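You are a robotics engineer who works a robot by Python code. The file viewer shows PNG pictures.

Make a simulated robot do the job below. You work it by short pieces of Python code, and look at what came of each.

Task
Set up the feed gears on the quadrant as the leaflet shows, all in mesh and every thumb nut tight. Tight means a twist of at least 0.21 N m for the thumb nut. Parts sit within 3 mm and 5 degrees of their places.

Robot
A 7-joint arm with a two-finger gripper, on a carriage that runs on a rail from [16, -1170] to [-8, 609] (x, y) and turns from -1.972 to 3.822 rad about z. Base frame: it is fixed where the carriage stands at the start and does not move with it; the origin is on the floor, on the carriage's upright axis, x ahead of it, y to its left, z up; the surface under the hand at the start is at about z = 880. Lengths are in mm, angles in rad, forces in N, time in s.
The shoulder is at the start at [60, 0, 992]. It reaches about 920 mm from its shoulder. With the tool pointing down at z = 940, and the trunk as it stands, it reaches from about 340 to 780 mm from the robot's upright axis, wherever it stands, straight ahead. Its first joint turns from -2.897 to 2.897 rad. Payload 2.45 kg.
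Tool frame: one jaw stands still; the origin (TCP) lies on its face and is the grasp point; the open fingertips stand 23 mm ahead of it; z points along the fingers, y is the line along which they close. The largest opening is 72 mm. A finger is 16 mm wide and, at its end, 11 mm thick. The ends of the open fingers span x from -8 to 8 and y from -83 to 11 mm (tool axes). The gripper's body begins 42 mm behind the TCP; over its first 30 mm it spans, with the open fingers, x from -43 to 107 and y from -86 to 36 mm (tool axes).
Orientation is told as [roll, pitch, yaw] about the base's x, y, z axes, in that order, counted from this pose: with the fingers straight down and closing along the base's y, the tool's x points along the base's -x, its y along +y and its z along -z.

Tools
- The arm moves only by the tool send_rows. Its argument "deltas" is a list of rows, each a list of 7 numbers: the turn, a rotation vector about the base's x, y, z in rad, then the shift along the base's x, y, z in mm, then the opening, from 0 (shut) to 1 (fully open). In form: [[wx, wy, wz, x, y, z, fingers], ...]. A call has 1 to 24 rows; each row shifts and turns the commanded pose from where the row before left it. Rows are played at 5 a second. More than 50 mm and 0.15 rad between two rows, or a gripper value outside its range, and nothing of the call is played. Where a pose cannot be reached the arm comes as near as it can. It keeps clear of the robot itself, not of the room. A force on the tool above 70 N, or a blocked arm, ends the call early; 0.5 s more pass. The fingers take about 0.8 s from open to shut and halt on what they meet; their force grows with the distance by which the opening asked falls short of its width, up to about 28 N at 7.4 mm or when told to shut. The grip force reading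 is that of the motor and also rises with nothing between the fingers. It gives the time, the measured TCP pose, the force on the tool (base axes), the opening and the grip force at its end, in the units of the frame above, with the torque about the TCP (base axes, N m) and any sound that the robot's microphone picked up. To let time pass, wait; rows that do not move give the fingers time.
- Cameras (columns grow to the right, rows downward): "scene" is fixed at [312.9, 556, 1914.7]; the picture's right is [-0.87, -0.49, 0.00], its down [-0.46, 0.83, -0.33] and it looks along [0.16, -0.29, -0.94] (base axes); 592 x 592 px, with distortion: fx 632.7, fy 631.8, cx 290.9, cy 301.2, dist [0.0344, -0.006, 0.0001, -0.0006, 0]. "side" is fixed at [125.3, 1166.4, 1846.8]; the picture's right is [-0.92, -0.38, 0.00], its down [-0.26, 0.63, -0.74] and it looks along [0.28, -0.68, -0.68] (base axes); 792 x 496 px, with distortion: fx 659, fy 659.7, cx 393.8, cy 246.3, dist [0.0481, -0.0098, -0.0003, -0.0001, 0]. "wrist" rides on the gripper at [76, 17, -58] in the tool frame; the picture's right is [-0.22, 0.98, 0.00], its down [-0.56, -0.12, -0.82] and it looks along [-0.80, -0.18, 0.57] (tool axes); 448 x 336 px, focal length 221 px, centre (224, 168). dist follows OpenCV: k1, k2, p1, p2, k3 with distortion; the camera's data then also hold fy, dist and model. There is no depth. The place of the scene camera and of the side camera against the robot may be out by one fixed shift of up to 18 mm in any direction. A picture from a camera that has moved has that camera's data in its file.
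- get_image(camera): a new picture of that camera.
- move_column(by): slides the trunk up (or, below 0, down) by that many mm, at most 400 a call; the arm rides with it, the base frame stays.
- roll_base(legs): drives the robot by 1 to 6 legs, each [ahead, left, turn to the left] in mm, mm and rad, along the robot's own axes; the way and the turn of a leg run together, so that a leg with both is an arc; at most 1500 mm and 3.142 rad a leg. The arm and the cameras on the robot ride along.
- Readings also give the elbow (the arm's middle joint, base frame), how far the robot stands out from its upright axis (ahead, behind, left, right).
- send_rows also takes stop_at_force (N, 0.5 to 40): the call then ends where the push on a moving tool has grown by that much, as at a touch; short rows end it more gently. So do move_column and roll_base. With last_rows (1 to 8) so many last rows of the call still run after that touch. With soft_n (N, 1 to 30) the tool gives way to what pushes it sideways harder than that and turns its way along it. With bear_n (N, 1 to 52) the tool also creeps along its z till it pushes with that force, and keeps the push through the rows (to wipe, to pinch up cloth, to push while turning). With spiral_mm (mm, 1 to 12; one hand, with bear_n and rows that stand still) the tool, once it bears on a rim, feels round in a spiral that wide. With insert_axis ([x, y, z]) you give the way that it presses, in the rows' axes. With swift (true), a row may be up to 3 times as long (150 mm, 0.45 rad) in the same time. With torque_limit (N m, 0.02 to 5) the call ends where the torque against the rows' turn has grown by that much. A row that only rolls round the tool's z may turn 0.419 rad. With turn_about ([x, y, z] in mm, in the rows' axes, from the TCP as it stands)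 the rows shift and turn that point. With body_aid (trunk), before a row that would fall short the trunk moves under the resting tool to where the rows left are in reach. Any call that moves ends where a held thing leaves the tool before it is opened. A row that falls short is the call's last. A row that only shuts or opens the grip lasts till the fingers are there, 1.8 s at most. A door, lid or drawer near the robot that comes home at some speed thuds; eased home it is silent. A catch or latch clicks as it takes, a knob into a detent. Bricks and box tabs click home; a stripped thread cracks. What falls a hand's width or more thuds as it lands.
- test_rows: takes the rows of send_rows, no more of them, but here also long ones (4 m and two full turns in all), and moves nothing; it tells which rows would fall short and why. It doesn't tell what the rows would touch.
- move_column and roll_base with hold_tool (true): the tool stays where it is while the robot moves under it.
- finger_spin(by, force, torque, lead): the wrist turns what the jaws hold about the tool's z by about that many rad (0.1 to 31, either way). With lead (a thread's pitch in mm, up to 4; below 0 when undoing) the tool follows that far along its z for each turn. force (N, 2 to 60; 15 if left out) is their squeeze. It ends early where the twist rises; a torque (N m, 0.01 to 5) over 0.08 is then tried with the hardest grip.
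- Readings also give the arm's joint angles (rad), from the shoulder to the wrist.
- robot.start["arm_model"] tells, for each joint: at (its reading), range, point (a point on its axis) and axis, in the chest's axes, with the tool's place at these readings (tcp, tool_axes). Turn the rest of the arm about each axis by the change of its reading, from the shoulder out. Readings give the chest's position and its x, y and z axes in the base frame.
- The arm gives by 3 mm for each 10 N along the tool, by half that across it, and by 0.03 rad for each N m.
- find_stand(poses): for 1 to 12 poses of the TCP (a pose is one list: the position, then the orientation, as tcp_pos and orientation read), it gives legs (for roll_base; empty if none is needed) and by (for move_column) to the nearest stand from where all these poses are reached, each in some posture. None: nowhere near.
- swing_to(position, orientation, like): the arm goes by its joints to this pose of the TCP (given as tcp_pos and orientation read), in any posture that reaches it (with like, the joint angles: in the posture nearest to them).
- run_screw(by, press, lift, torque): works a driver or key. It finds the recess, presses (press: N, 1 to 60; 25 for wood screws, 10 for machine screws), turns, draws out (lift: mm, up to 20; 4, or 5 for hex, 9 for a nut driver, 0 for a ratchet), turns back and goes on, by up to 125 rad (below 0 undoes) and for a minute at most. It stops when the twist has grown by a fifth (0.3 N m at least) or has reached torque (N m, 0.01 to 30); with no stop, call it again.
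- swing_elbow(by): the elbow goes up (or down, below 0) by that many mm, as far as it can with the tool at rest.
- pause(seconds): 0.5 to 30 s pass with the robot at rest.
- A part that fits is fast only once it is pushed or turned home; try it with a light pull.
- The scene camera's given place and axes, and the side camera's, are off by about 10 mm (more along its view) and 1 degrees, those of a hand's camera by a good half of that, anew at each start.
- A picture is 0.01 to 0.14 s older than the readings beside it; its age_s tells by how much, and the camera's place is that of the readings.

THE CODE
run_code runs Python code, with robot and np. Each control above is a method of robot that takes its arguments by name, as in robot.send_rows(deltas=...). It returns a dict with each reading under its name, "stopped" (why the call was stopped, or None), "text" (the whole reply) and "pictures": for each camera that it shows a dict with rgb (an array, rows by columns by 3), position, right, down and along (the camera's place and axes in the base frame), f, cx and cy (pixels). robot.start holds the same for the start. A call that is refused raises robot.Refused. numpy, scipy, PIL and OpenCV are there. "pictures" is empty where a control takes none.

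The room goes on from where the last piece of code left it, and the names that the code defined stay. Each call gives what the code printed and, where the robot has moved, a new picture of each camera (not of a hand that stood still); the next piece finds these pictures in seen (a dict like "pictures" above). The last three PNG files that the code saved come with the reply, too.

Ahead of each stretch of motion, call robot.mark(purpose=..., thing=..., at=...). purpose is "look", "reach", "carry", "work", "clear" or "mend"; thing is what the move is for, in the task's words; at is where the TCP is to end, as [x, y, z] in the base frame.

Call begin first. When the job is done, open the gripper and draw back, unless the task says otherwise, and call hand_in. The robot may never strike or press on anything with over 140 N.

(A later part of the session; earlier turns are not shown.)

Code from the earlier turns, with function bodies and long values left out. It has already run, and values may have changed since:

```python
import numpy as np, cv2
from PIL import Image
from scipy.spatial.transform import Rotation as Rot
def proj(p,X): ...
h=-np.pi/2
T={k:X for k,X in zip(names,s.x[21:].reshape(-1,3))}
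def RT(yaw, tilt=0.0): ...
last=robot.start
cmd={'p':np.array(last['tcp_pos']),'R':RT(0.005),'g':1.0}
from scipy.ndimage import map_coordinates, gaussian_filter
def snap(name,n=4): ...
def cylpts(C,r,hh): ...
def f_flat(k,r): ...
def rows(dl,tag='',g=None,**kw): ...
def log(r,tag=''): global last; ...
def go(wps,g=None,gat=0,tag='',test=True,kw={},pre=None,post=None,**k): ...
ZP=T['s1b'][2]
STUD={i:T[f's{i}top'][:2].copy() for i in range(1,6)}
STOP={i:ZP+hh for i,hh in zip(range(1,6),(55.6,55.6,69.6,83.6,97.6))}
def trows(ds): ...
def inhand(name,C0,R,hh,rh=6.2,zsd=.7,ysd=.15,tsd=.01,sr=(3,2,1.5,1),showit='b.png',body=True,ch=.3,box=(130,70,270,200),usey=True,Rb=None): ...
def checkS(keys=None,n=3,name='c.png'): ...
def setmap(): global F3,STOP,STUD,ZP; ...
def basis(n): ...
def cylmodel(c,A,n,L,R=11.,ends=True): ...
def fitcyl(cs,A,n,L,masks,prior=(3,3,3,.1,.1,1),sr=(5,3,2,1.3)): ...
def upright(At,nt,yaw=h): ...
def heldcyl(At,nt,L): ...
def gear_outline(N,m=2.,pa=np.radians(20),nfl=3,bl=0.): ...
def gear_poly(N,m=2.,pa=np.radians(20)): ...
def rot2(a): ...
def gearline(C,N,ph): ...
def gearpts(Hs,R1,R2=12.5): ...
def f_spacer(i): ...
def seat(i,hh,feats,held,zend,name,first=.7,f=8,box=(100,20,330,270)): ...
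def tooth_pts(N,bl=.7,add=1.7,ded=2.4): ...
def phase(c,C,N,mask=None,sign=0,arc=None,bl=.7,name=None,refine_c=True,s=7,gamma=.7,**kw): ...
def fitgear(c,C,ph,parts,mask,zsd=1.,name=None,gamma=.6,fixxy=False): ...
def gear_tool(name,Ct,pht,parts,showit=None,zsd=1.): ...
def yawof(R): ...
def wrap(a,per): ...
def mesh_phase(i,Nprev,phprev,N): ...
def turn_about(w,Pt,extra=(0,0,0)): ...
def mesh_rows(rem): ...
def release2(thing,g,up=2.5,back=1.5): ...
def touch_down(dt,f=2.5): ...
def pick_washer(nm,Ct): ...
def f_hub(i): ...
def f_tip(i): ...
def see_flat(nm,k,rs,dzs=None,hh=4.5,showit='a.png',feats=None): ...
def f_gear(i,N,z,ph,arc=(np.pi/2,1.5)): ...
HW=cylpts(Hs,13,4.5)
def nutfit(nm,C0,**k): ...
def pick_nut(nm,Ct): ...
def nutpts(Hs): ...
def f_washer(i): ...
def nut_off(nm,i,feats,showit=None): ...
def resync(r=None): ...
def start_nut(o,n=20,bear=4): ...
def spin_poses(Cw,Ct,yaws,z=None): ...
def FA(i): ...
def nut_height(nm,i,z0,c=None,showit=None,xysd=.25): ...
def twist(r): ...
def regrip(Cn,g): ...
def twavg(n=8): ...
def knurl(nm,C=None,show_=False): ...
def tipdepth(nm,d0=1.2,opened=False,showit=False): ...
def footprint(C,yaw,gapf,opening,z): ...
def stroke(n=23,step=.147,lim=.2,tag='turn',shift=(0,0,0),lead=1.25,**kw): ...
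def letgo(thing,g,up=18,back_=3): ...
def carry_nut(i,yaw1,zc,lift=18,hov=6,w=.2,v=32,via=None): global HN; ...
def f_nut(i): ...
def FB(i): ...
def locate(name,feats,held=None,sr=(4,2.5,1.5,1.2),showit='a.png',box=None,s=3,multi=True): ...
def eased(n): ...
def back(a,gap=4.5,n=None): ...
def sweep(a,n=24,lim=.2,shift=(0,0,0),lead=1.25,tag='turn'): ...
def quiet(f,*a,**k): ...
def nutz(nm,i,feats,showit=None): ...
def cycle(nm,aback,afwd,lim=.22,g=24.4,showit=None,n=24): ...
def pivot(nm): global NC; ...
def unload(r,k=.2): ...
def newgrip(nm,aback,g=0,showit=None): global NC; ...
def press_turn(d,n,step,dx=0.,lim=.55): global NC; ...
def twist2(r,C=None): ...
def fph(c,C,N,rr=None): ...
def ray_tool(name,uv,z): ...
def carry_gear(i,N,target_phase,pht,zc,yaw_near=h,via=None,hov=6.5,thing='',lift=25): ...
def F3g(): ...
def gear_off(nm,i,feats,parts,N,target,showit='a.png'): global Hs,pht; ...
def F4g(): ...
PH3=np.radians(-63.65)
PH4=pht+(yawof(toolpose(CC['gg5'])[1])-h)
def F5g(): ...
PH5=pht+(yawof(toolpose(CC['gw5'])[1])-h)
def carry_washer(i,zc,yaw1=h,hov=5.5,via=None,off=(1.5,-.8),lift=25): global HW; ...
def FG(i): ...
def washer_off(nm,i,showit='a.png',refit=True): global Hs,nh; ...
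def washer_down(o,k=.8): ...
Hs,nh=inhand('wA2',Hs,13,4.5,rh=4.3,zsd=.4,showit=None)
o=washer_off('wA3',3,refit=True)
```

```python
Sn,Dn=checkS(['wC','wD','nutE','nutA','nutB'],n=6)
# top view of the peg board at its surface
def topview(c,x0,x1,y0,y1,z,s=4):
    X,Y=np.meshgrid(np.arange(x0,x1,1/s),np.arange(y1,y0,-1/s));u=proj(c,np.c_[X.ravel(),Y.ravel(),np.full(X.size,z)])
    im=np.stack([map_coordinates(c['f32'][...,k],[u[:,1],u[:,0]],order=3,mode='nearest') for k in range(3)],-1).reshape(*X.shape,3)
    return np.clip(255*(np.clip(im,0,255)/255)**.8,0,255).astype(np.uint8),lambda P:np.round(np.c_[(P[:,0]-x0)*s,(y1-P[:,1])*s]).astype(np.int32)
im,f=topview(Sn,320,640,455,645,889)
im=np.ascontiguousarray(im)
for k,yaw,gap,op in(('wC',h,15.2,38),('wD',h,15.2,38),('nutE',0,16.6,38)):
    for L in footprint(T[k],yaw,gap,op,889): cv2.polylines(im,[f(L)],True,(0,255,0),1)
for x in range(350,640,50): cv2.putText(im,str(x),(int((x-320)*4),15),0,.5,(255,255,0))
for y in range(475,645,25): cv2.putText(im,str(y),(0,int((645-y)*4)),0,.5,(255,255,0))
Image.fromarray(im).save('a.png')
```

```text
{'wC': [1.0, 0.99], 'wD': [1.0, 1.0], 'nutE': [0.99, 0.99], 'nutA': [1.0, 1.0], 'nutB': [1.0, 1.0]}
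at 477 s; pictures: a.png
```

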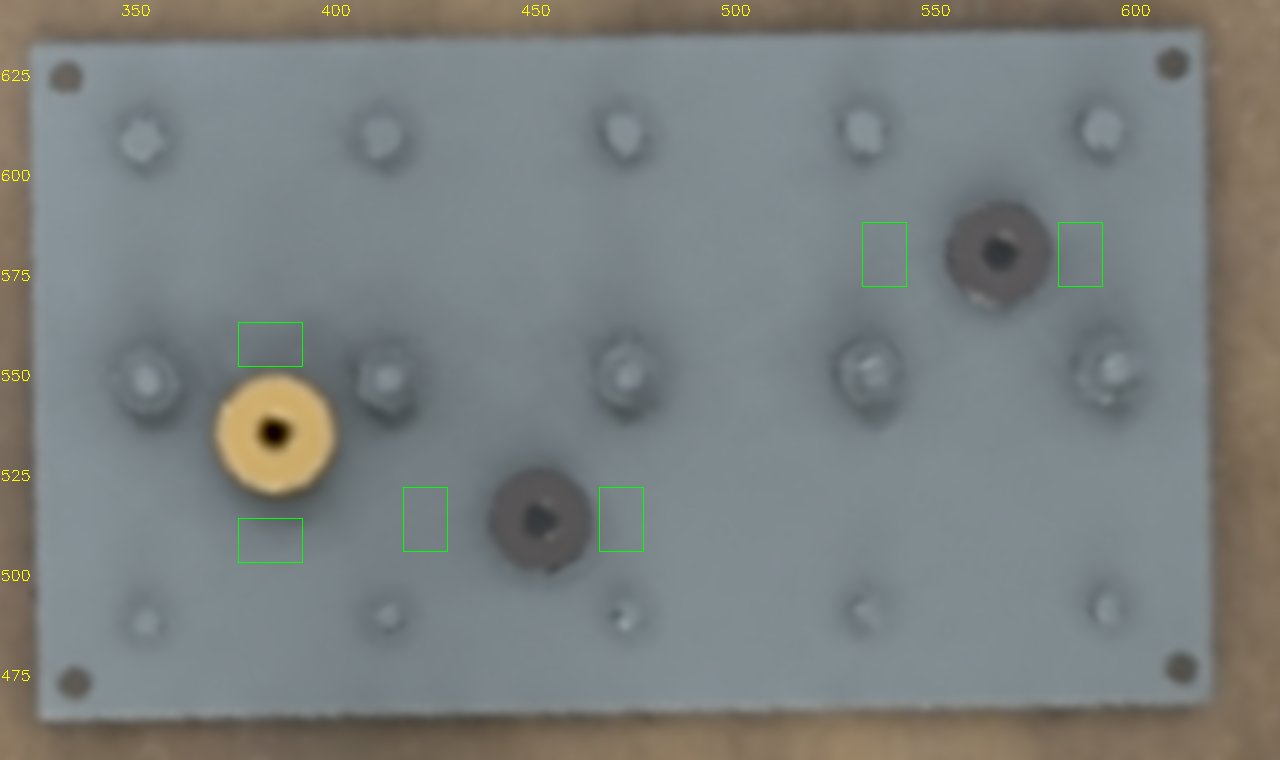

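```python
cmd['p']=cmd['p']+[-2.2,0,0]
def letgo_w(thing,g,up=24,back_=2.2):
    d=cmd['R'][:,1]*back_
    robot.mark(purpose='clear',thing=thing,at=(cmd['p']+d+[0,0,up]).round(1).tolist())
    return rows([[0,0,0,0,0,.6,g/72],[0,0,0,d[0]*.5,d[1]*.5,.6,g/72],[0,0,0,d[0]*.5,d[1]*.5,up*.3,g/72],[0,0,0,0,0,up*.7,g/72]])
r=letgo_w('washer on stud 3',38)
R=RT(h);P=T['wC']+R[:,1]*15.2+[0,0,18.1+26]+[.5,-1,0]
robot.mark(purpose='reach',thing='washer for stud 4',at=(P-[0,0,26]).round(1).tolist())
p0=cmd['p'].copy()
r=go([(p0+[1,8,10],None),(np.r_[p0[:2]*.3+P[:2]*.7,1000],R),(np.r_[P[:2],P[2]+30],R),(P,R)],v=38,blend=28)
Ct,e,n=see_flat('wC0','wC',[12.9,4.3])
```

```text
stop: None | tcp [430.0, 259.5, 993.9] ori [0.002, 0.006, -1.569] F [0.5, 0.2, -0.6] T [0.01, -0.01, 0.01] open 38.4 g 0.1 t 478.4
    cmd [428.7 256.3 993.6] meas-cmd [1.3 3.2 0.3]
 stop: None | tcp [470.7, 514.6, 936.2] ori [0.001, 0.002, -1.567] F [-0.2, -0.5, 0.1] T [0.0, 0.0, 0.0] open 38.7 g 0.1 t 480.8
    cmd [470.3 514.2 936. ] meas-cmd [0.4 0.4 0.2]
    q [-0.768, 0.59, -0.176, 1.728, -0.122, 0.972, 1.847] trunk [-474.0, 116.0]
wC [454.78 515.41 891.93] map [454.6 515.2 891.9] e 0.3 109 tool [  0.86 -14.97  43.6 ]
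at 481 s; pictures: scene, wrist, side, a.png
```

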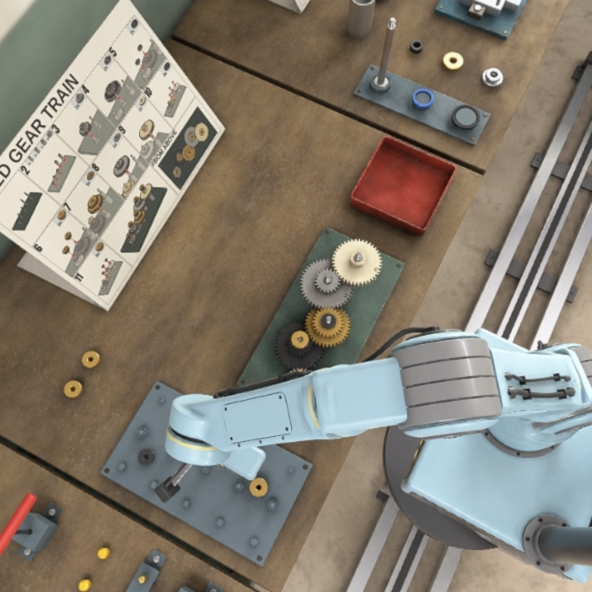

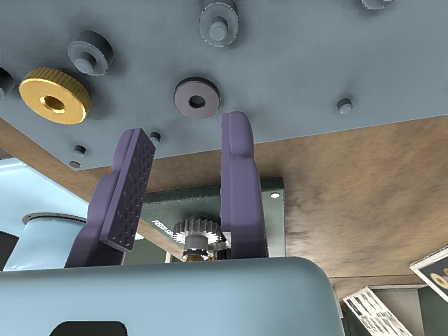

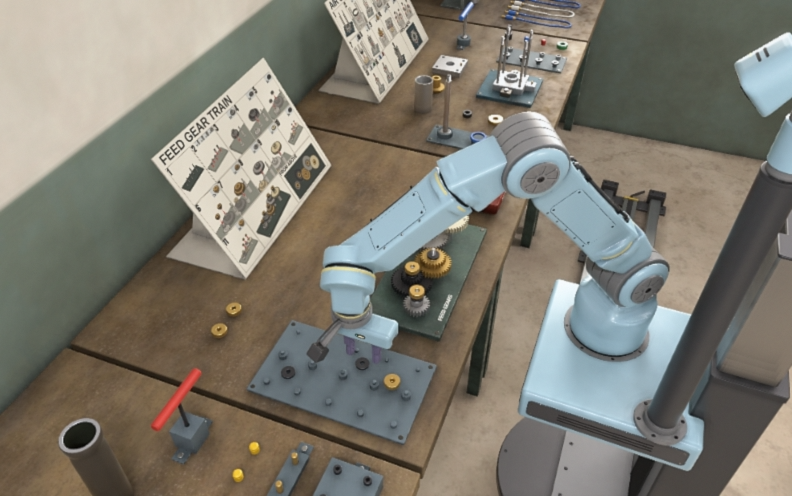

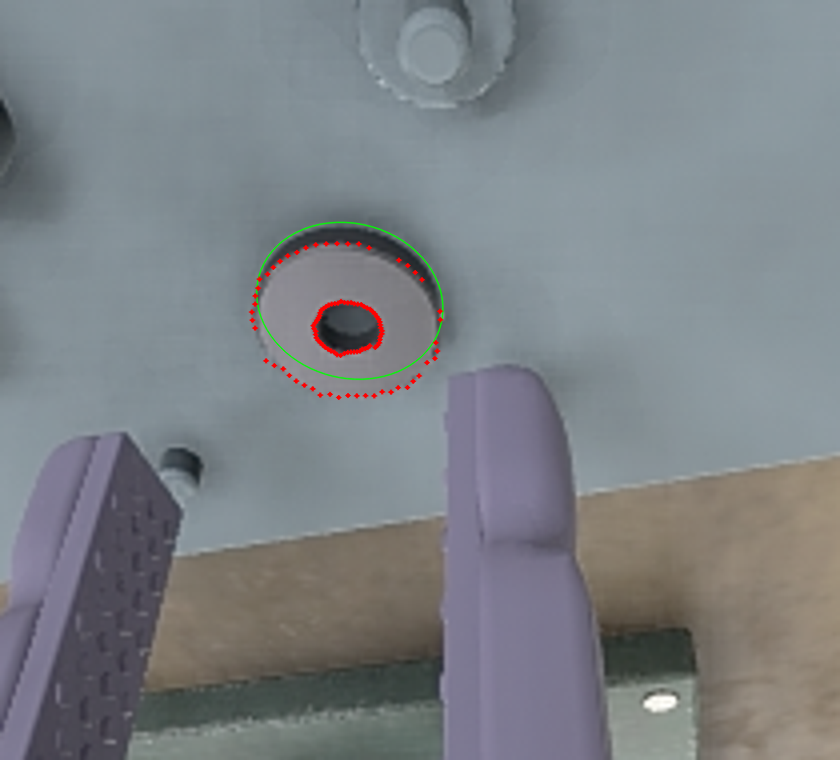

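```python
Hs,nh=pick_washer('wC',Ct+[-.6,-.3,.8])
```

```text
stop: stopped in row 11: the force on the tool changed by as much as was asked; the commanded pose now lies on the r | tcp [469.5, 515.1, 908.9] ori [0.0, 0.005, -1.569] F [0.9, 0.1, -0.4] T [0.02, 0.01, -0.04] open 38.7 g 0.1 t 483.4
    cmd [470.3 514.4 908.9] meas-cmd [-0.8  0.7  0. ]
in hand [ -0.71 -14.52  18.05] [ 0. -0.  1.] dr [-0.29 -0.02] med 0.21 88
 stop: None | tcp [468.8, 513.8, 909.7] ori [0.0, 0.005, -1.569] F [0.1, 0.4, -0.2] T [-0.02, 0.03, -0.02] open 24.7 g 27.9 t 484.0
    ['mean force: [-0.31, 0.04, 0.26]']
    cmd [468.7 514.4 909.3] meas-cmd [ 0.1 -0.6  0.4]
in hand [ -1.06 -12.54  18.19] [-0.002  0.     1.   ] dr [ 0.2  -0.05] med 0.18 90
at 484 s; pictures: scene, wrist, side, c.png, b.png
```

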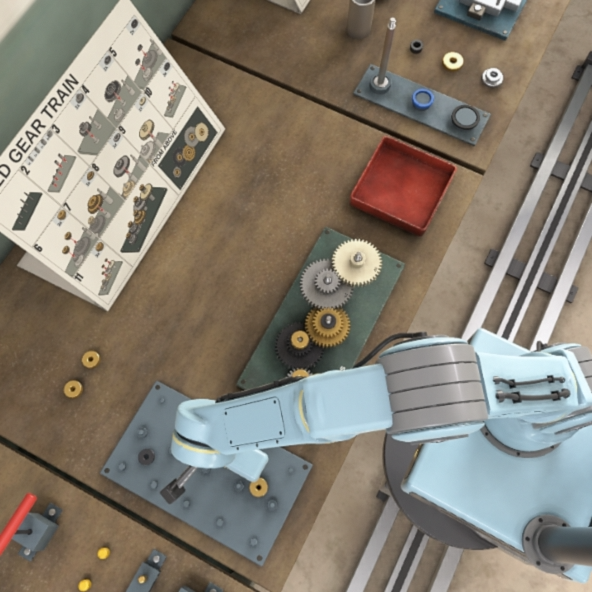

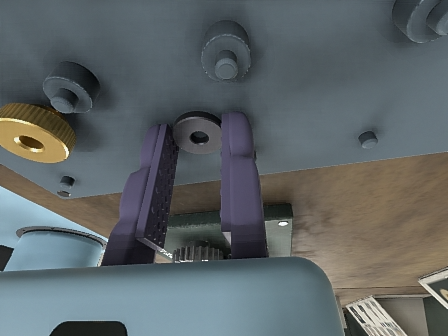

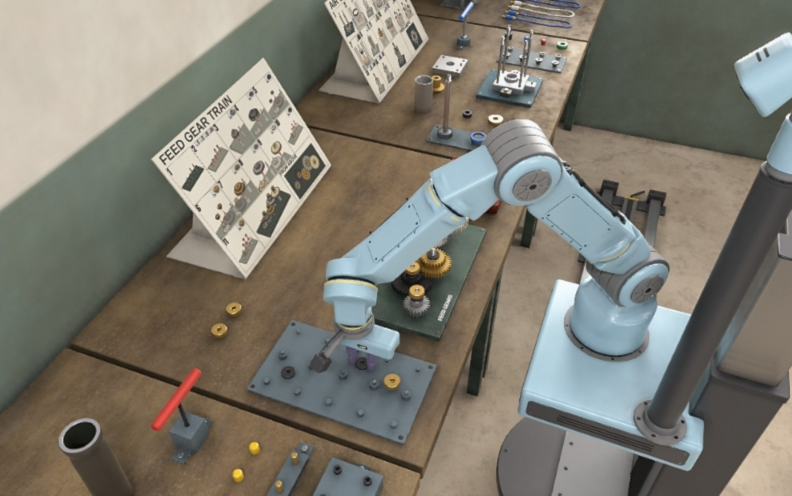

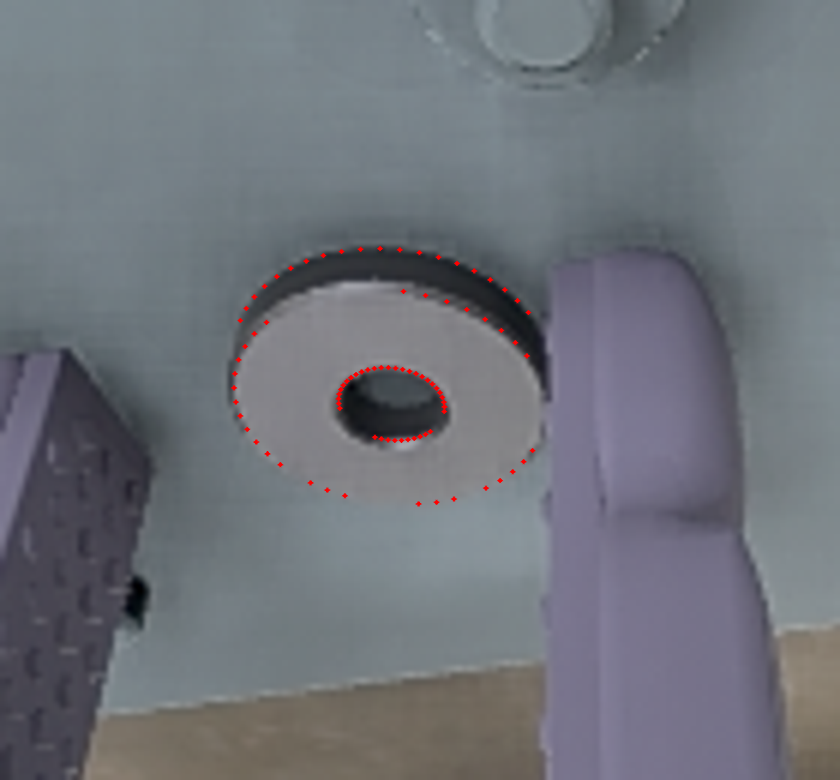

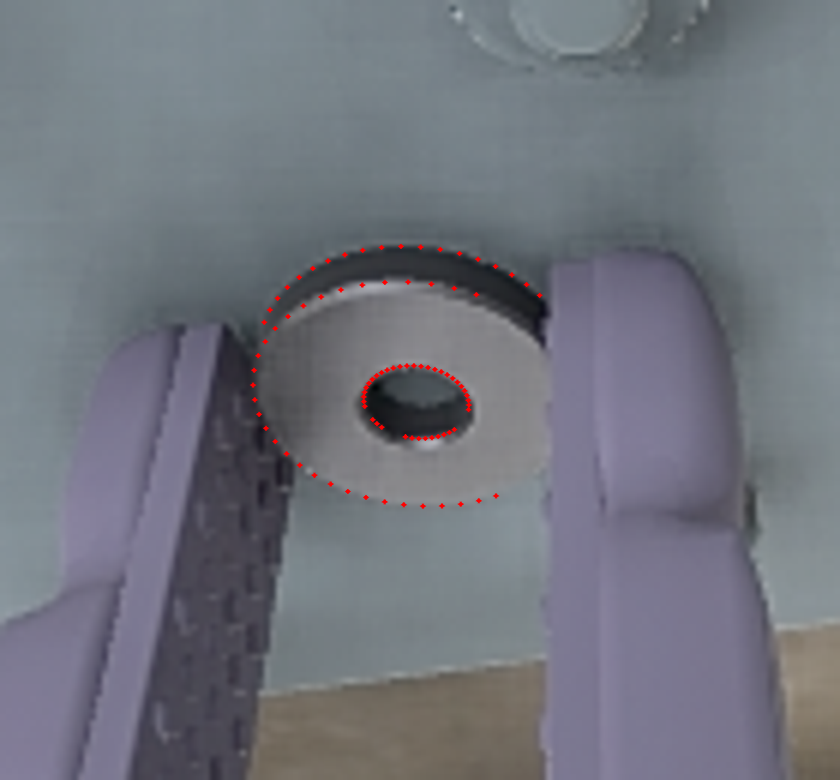

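```python
r=go(carry_washer(4,1002,hov=7,off=(.8,-1.2)),v=36,blend=26)
o=washer_off('wC1',4)
```

```text
stop: None | tcp [461.3, 198.1, 1007.8] ori [0.001, 0.005, -1.569] F [0.4, -0.4, 0.3] T [0.01, 0.02, -0.02] open 24.7 g 27.6 t 487.0
    cmd [ 459.1  198.5 1007.4] meas-cmd [ 2.2 -0.4  0.4]
    q [-0.288, 0.262, -0.349, 2.047, -0.141, 0.995, 1.175] trunk [-474.0, 116.0]
in hand [ -1.07 -12.51  18.22] [-0.001  0.     1.   ] dr [ 0.13 -0.04] med 0.2 83
wC1 tool [ 461.02  199.37 1007.  ] sd [0.14 0.11 0.14] vis-read [-0.28  1.27 -0.8 ] vis-cmd [ 1.92  0.86 -0.37] rot [ 0.0057 -0.0017  0.0025] n 372 med 0.17
washer off [ 2.79 -0.25  6.57]
at 487 s; pictures: scene, wrist, side, b.png, a.png
```

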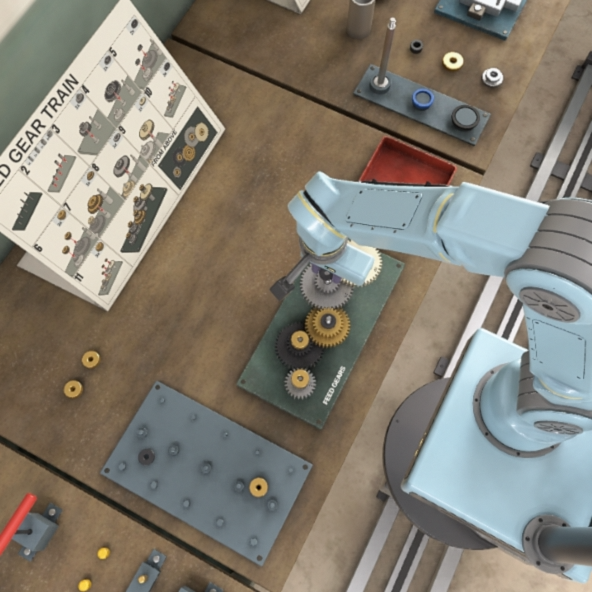

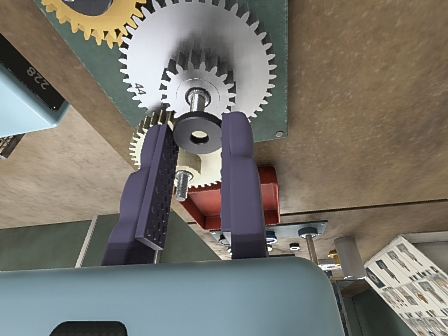

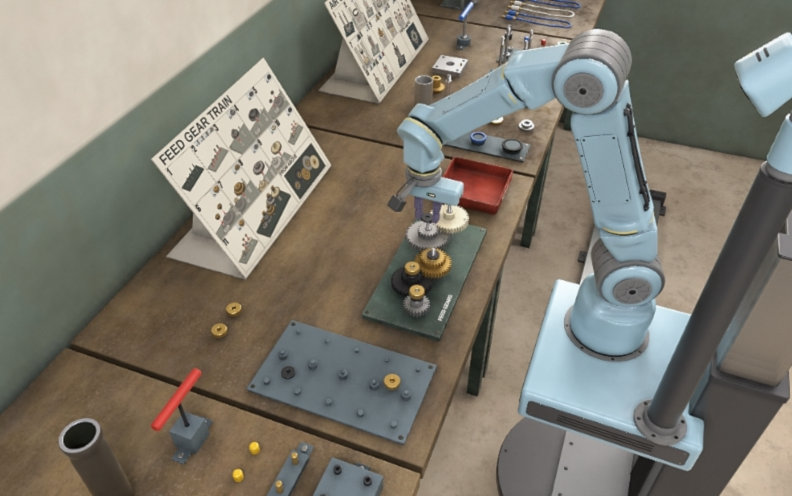

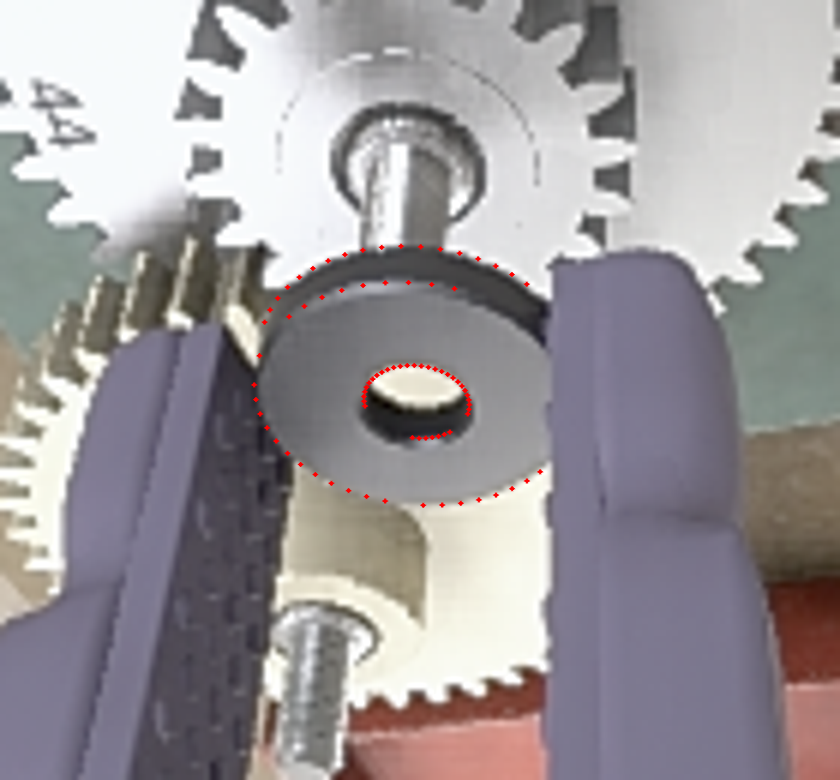

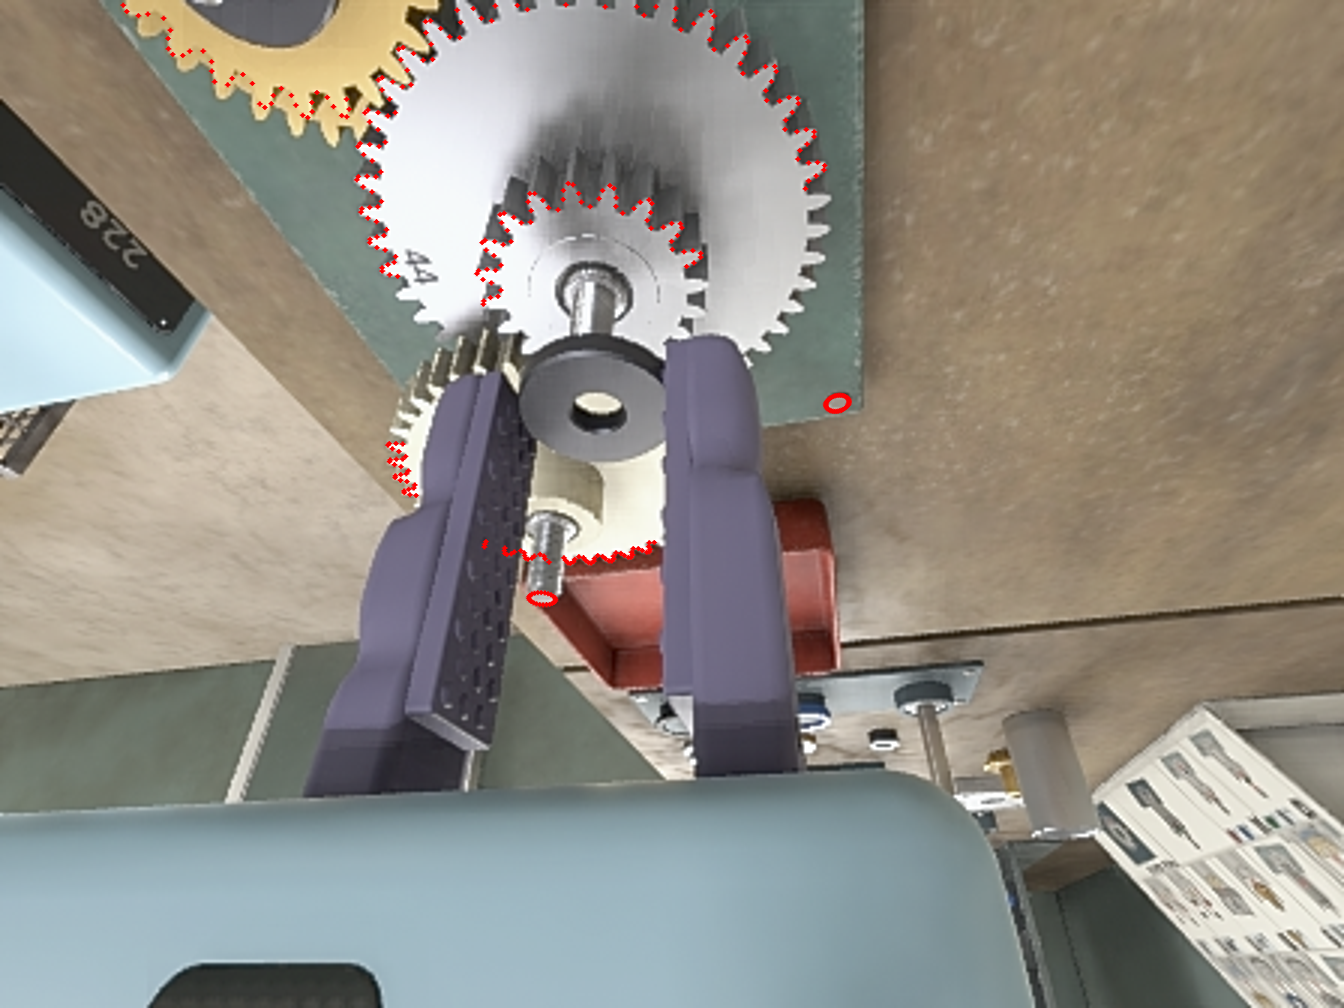

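```python
def washer_on(nm,i,o):
    r=rows([(-o[0]*.7,-o[1]*.7,-(o[2]-1.6)*.5),(0,0,-(o[2]-1.6)*.5)],stop_at_force=4)
    o=washer_off(nm+'a',i,showit=None,refit=False)
    assert np.linalg.norm(o[:2])<2.2
    r=washer_down(o,k=.8)
    o=washer_off(nm+'b',i,showit='a.png',refit=False)
    return r,o
r,o=washer_on('wC2',4,o)
```

```text
stop: None | tcp [458.7, 199.3, 1002.5] ori [0.0, 0.005, -1.567] F [0.1, 0.4, -0.3] T [0.0, -0.03, -0.02] open 24.7 g 28.1 t 487.9
    cmd [ 457.2  198.7 1002.4] meas-cmd [1.5 0.6 0.1]
wC2a tool [ 458.44  201.03 1002.02] sd [0.13 0.11 0.14] vis-read [-0.26  1.73 -0.48] vis-cmd [ 1.28  2.35 -0.39] rot [ 0.0049 -0.0013  0.0038] n 373 med 0.19
washer off [0.19 1.38 1.59]
 stop: stopped in row 7: the force on the tool changed by as much as was asked; the commanded pose now lies on the ro | tcp [459.1, 197.5, 1000.5] ori [0.002, 0.005, -1.569] F [1.0, 0.3, -0.2] T [0.01, -0.03, 0.03] open 24.7 g 27.3 t 489.8
    cmd [ 457.   197.6 1000.5] meas-cmd [ 2.1 -0.1  0. ]
wC2b tool [457.42 198.9  999.83] sd [0.13 0.1  0.13] vis-read [-1.68  1.4  -0.67] vis-cmd [ 0.42  1.32 -0.67] rot [ 0.0057 -0.0016  0.0025] n 365 med 0.19
washer off [-0.81 -0.72 -0.6 ]
at 490 s; pictures: scene, wrist, side, a.png
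```

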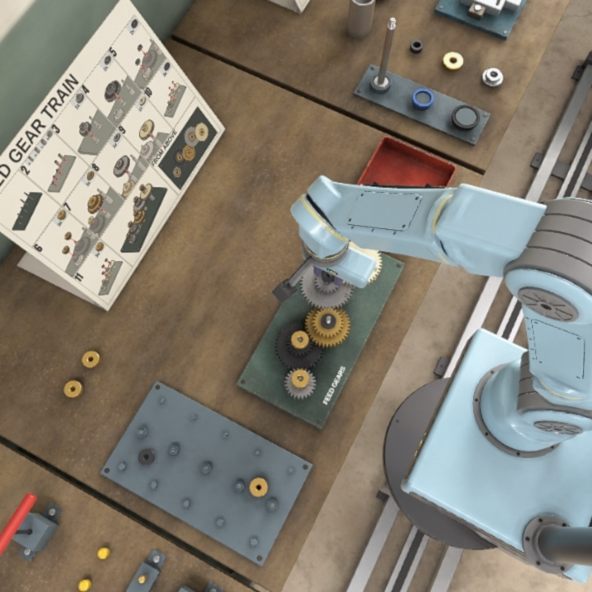

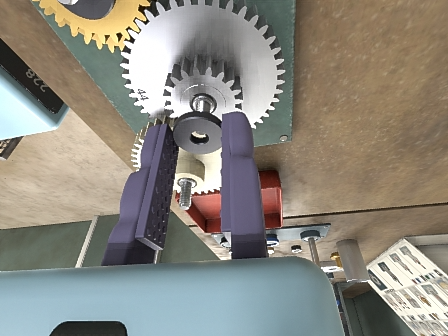

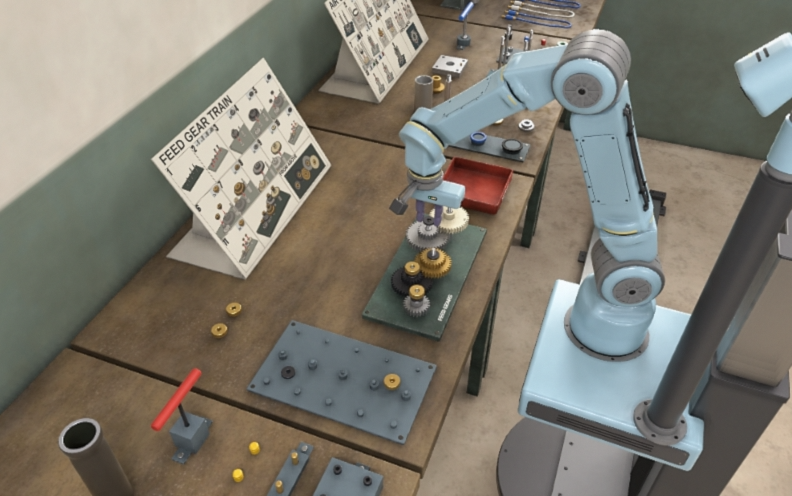

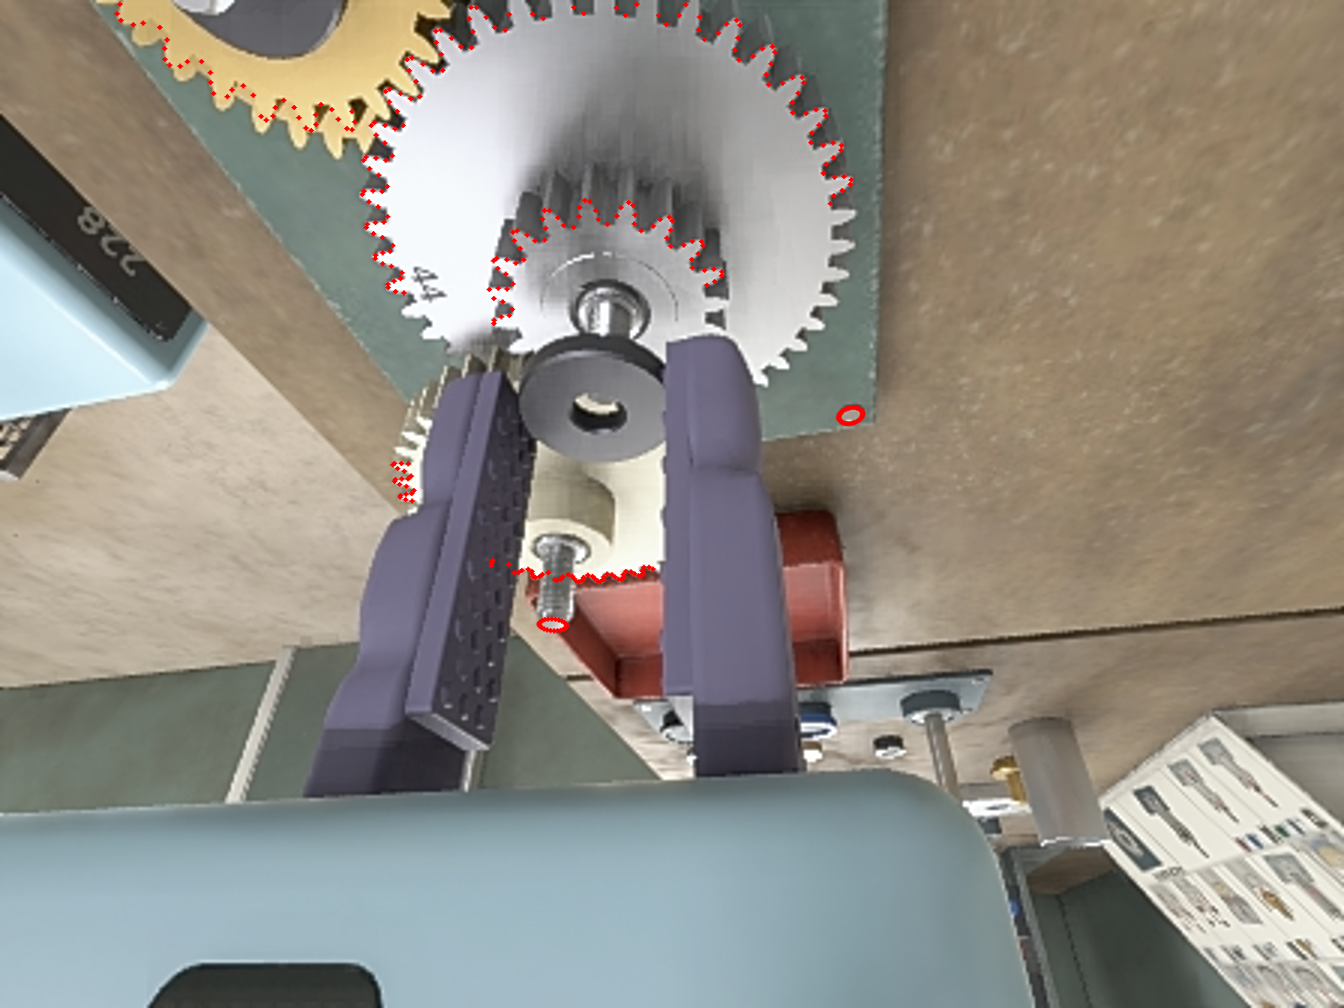

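```python
r=washer_down(np.array([-.55,-.15,o[2]]),k=1)
o=washer_off('wC3',4,refit=False)
```

```text
stop: stopped in row 5: the force on the tool changed by as much as was asked; the commanded pose now lies on the ro | tcp [460.0, 197.6, 1000.5] ori [0.002, 0.005, -1.569] F [0.8, 0.6, -0.2] T [0.01, 0.0, -0.03] open 24.7 g 27.7 t 491.3
    cmd [ 457.5  197.7 1000.5] meas-cmd [ 2.5 -0.1  0. ]
wC3 tool [457.9  199.19 999.11] sd [0.13 0.11 0.13] vis-read [-2.1   1.59 -1.39] vis-cmd [ 0.35  1.47 -1.39] rot [ 0.0058 -0.0018  0.0024] n 372 med 0.2
washer off [-0.33 -0.42 -1.32]
at 491 s; pictures: scene, wrist, side, a.png
```

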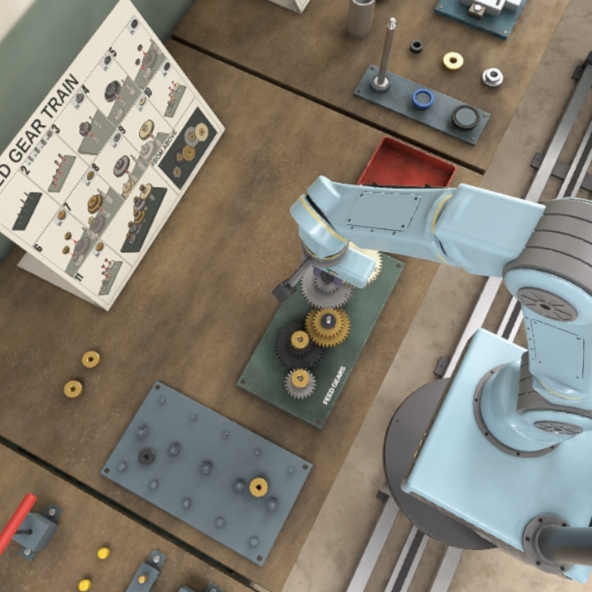

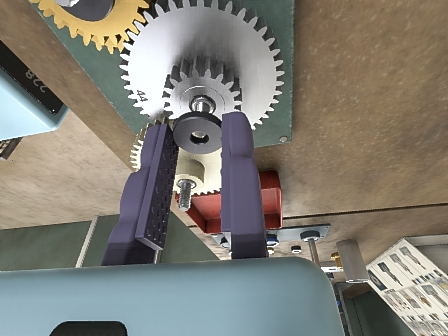

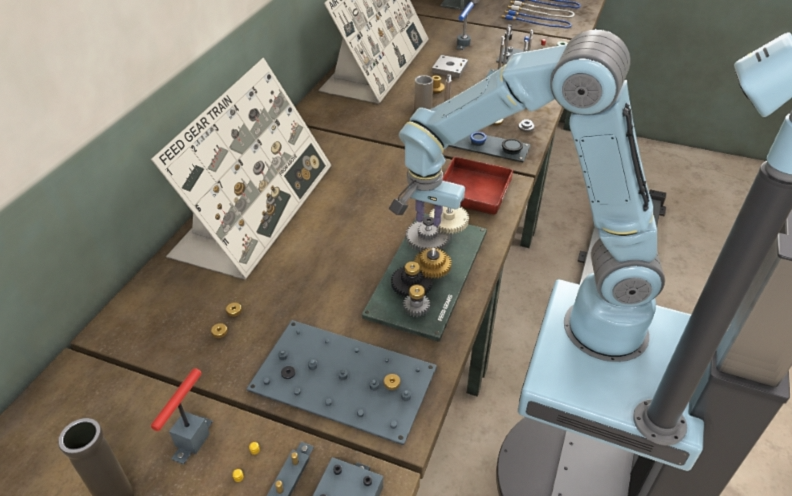

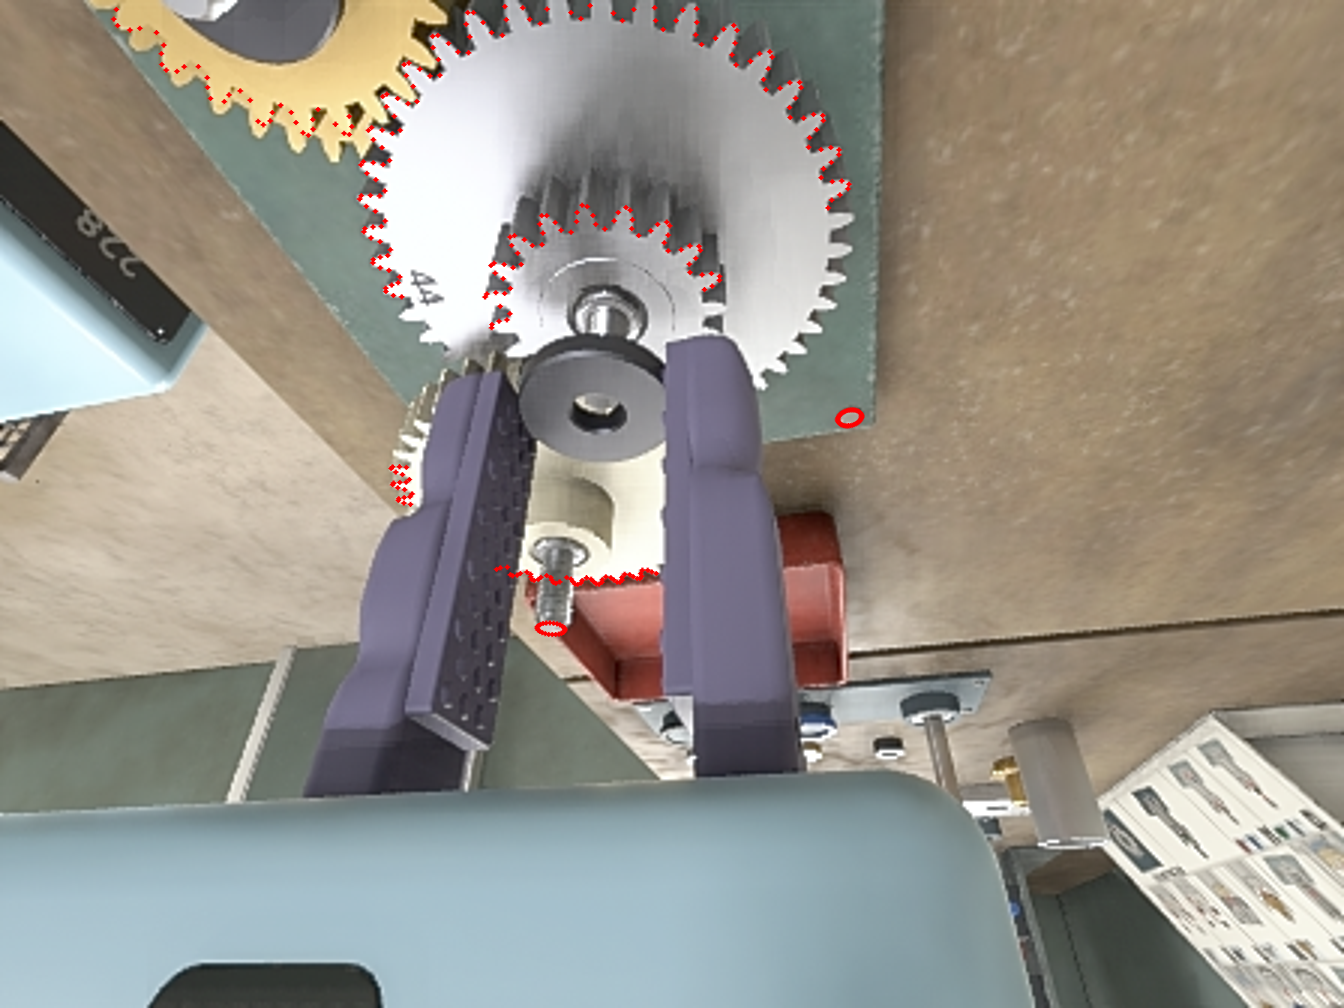

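```python
def washer_down(o,k=.8,f=7):
    z=[o[2]-.3,o[2]-.8,1,0,-1,-2.2,-3.2,-4.5,-7,-11,-15,-17.5,-18.5,-19.5,-20.5,-21.5,-22.3]
    z=z[:2]+[a for a in z[2:] if a<z[1]-.3]
    R_=[(0,0,b-a) for a,b in zip([o[2]]+z[:-1],z)];R_[0]=(-o[0]*k,-o[1]*k,R_[0][2]); return rows(R_,stop_at_force=f)
r=washer_down(np.array([-.5,-.55,o[2]]),k=1)
o=washer_off('wC4',4,refit=False)
```

```text
stop: stopped in row 13: the force on the tool changed by as much as was asked; the commanded pose now lies on the r | tcp [457.4, 198.4, 982.8] ori [0.0, 0.005, -1.569] F [0.6, 0.0, 0.2] T [0.01, -0.03, 0.01] open 24.7 g 28.4 t 494.6
    cmd [458.  198.3 982.8] meas-cmd [-0.6  0.1  0. ]
wC4 tool [457.92 199.55 981.58] sd [0.11 0.09 0.11] vis-read [ 0.52  1.15 -1.22] vis-cmd [-0.13  1.28 -1.22] rot [ 0.0041 -0.0016  0.0027] n 347 med 0.2
washer off [ -0.31  -0.1  -18.85]
at 495 s; pictures: scene, wrist, side, a.png
```

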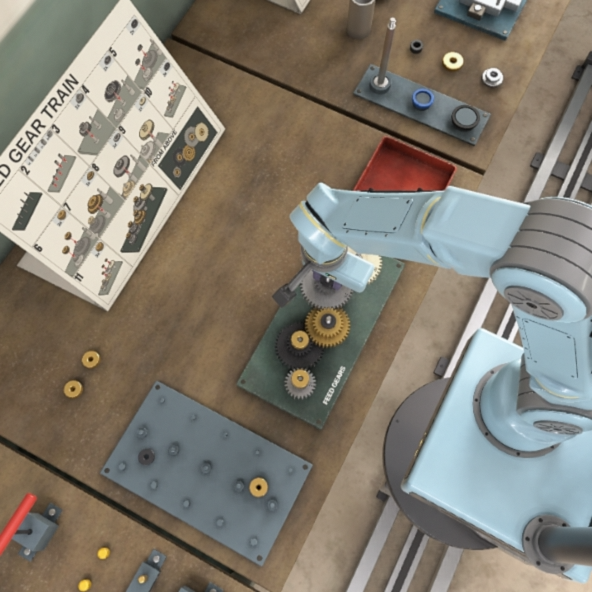

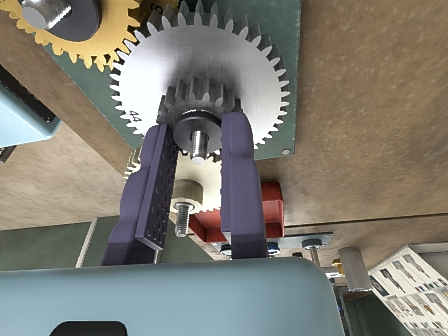

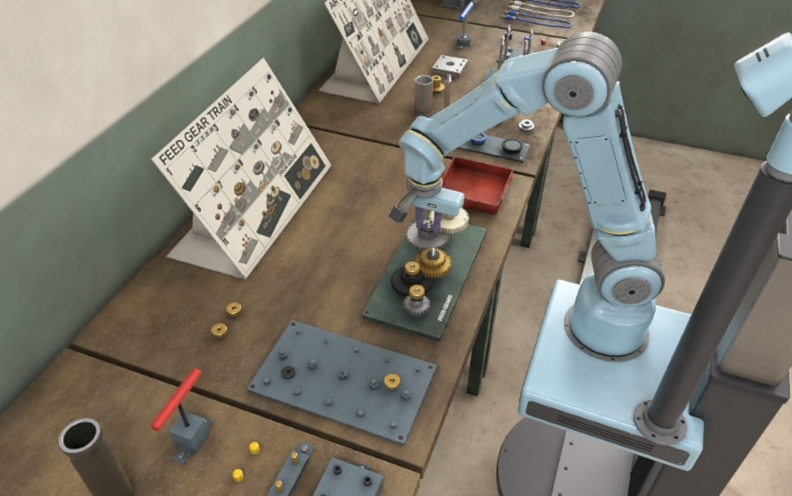

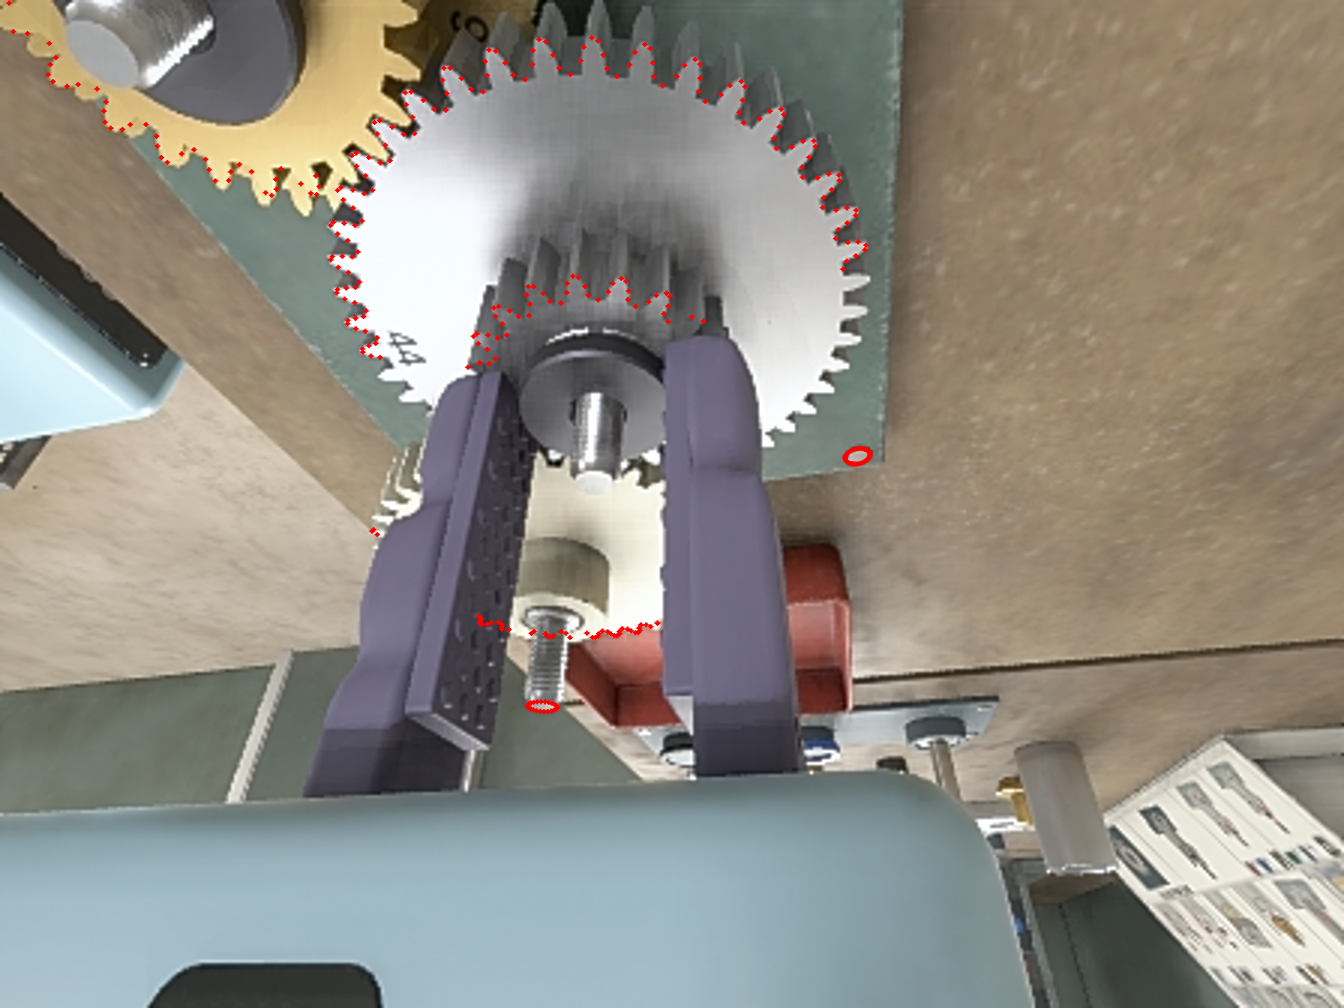

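```python
r=letgo_w('washer on stud 4',38,up=32)
R=RT(h);P=T['wD']+R[:,1]*15.2+[0,0,18.1+26]+[.5,-1,0]
robot.mark(purpose='reach',thing='washer for stud 5',at=(P-[0,0,26]).round(1).tolist())
b0=np.array(last['robot x, y, heading']);pm0=np.array(last['tcp_pos'])
r=log(robot.roll_base(legs=[[-2,200,0]]),'roll'); b1=np.array(r['robot x, y, heading']); print(b0,b1,np.array(r['tcp_pos'])-pm0)
cmd['p']=cmd['p']+np.r_[b1[:2]-b0[:2],0]; dth=b1[2]-b0[2]; rel=cmd['p']-np.r_[b1[:2],0]; cmd['p']=np.r_[b1[:2],0]+Rot.from_rotvec([0,0,dth]).apply(rel); cmd['R']=Rot.from_rotvec([0,0,dth]).as_matrix()@cmd['R']
print('meas-cmd',np.array(r['tcp_pos'])-cmd['p'])
r=go([(np.r_[P[:2]+[-12,-20],990],R),(np.r_[P[:2],P[2]+25],R),(P,R)],v=38,blend=28)
Ct,e,n=see_flat('wD0','wD',[12.9,4.3])
```

```text
stop: None | tcp [460.7, 198.6, 1014.2] ori [0.0, 0.004, -1.568] F [0.6, 0.0, -0.9] T [0.02, 0.01, -0.02] open 37.7 g 0.0 t 496.1
    cmd [ 460.2  198.3 1016. ] meas-cmd [ 0.5  0.3 -1.8]
roll stop: None | tcp [459.1, 394.2, 1014.6] ori [0.0, 0.004, -1.568] F [0.2, 0.1, 0.4] T [0.03, 0.0, 0.05] open 37.7 g 0.1 t 497.9
[ -3.3   198.8     0.004] [ -4.5   395.8     0.008] [ -1.6 195.6   0.4]
meas-cmd [ 0.05225051 -2.92619468 -1.4       ]
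 stop: None | tcp [585.7, 579.2, 936.1] ori [0.0, 0.004, -1.568] F [0.1, -0.1, 0.7] T [0.0, 0.0, -0.01] open 37.7 g 0.2 t 500.7
    cmd [584.9 580.5 935. ] meas-cmd [ 0.8 -1.3  1.1]
    q [-0.489, 0.681, -0.255, 1.564, -0.084, 1.079, 1.445] trunk [-474.0, 116.0]
wD [570.11 582.56 890.92] map [569.2 581.5 890.9] e 0.37 115 tool [  2.38 -14.28  44.3 ]
at 501 s; pictures: scene, wrist, side, a.png
```

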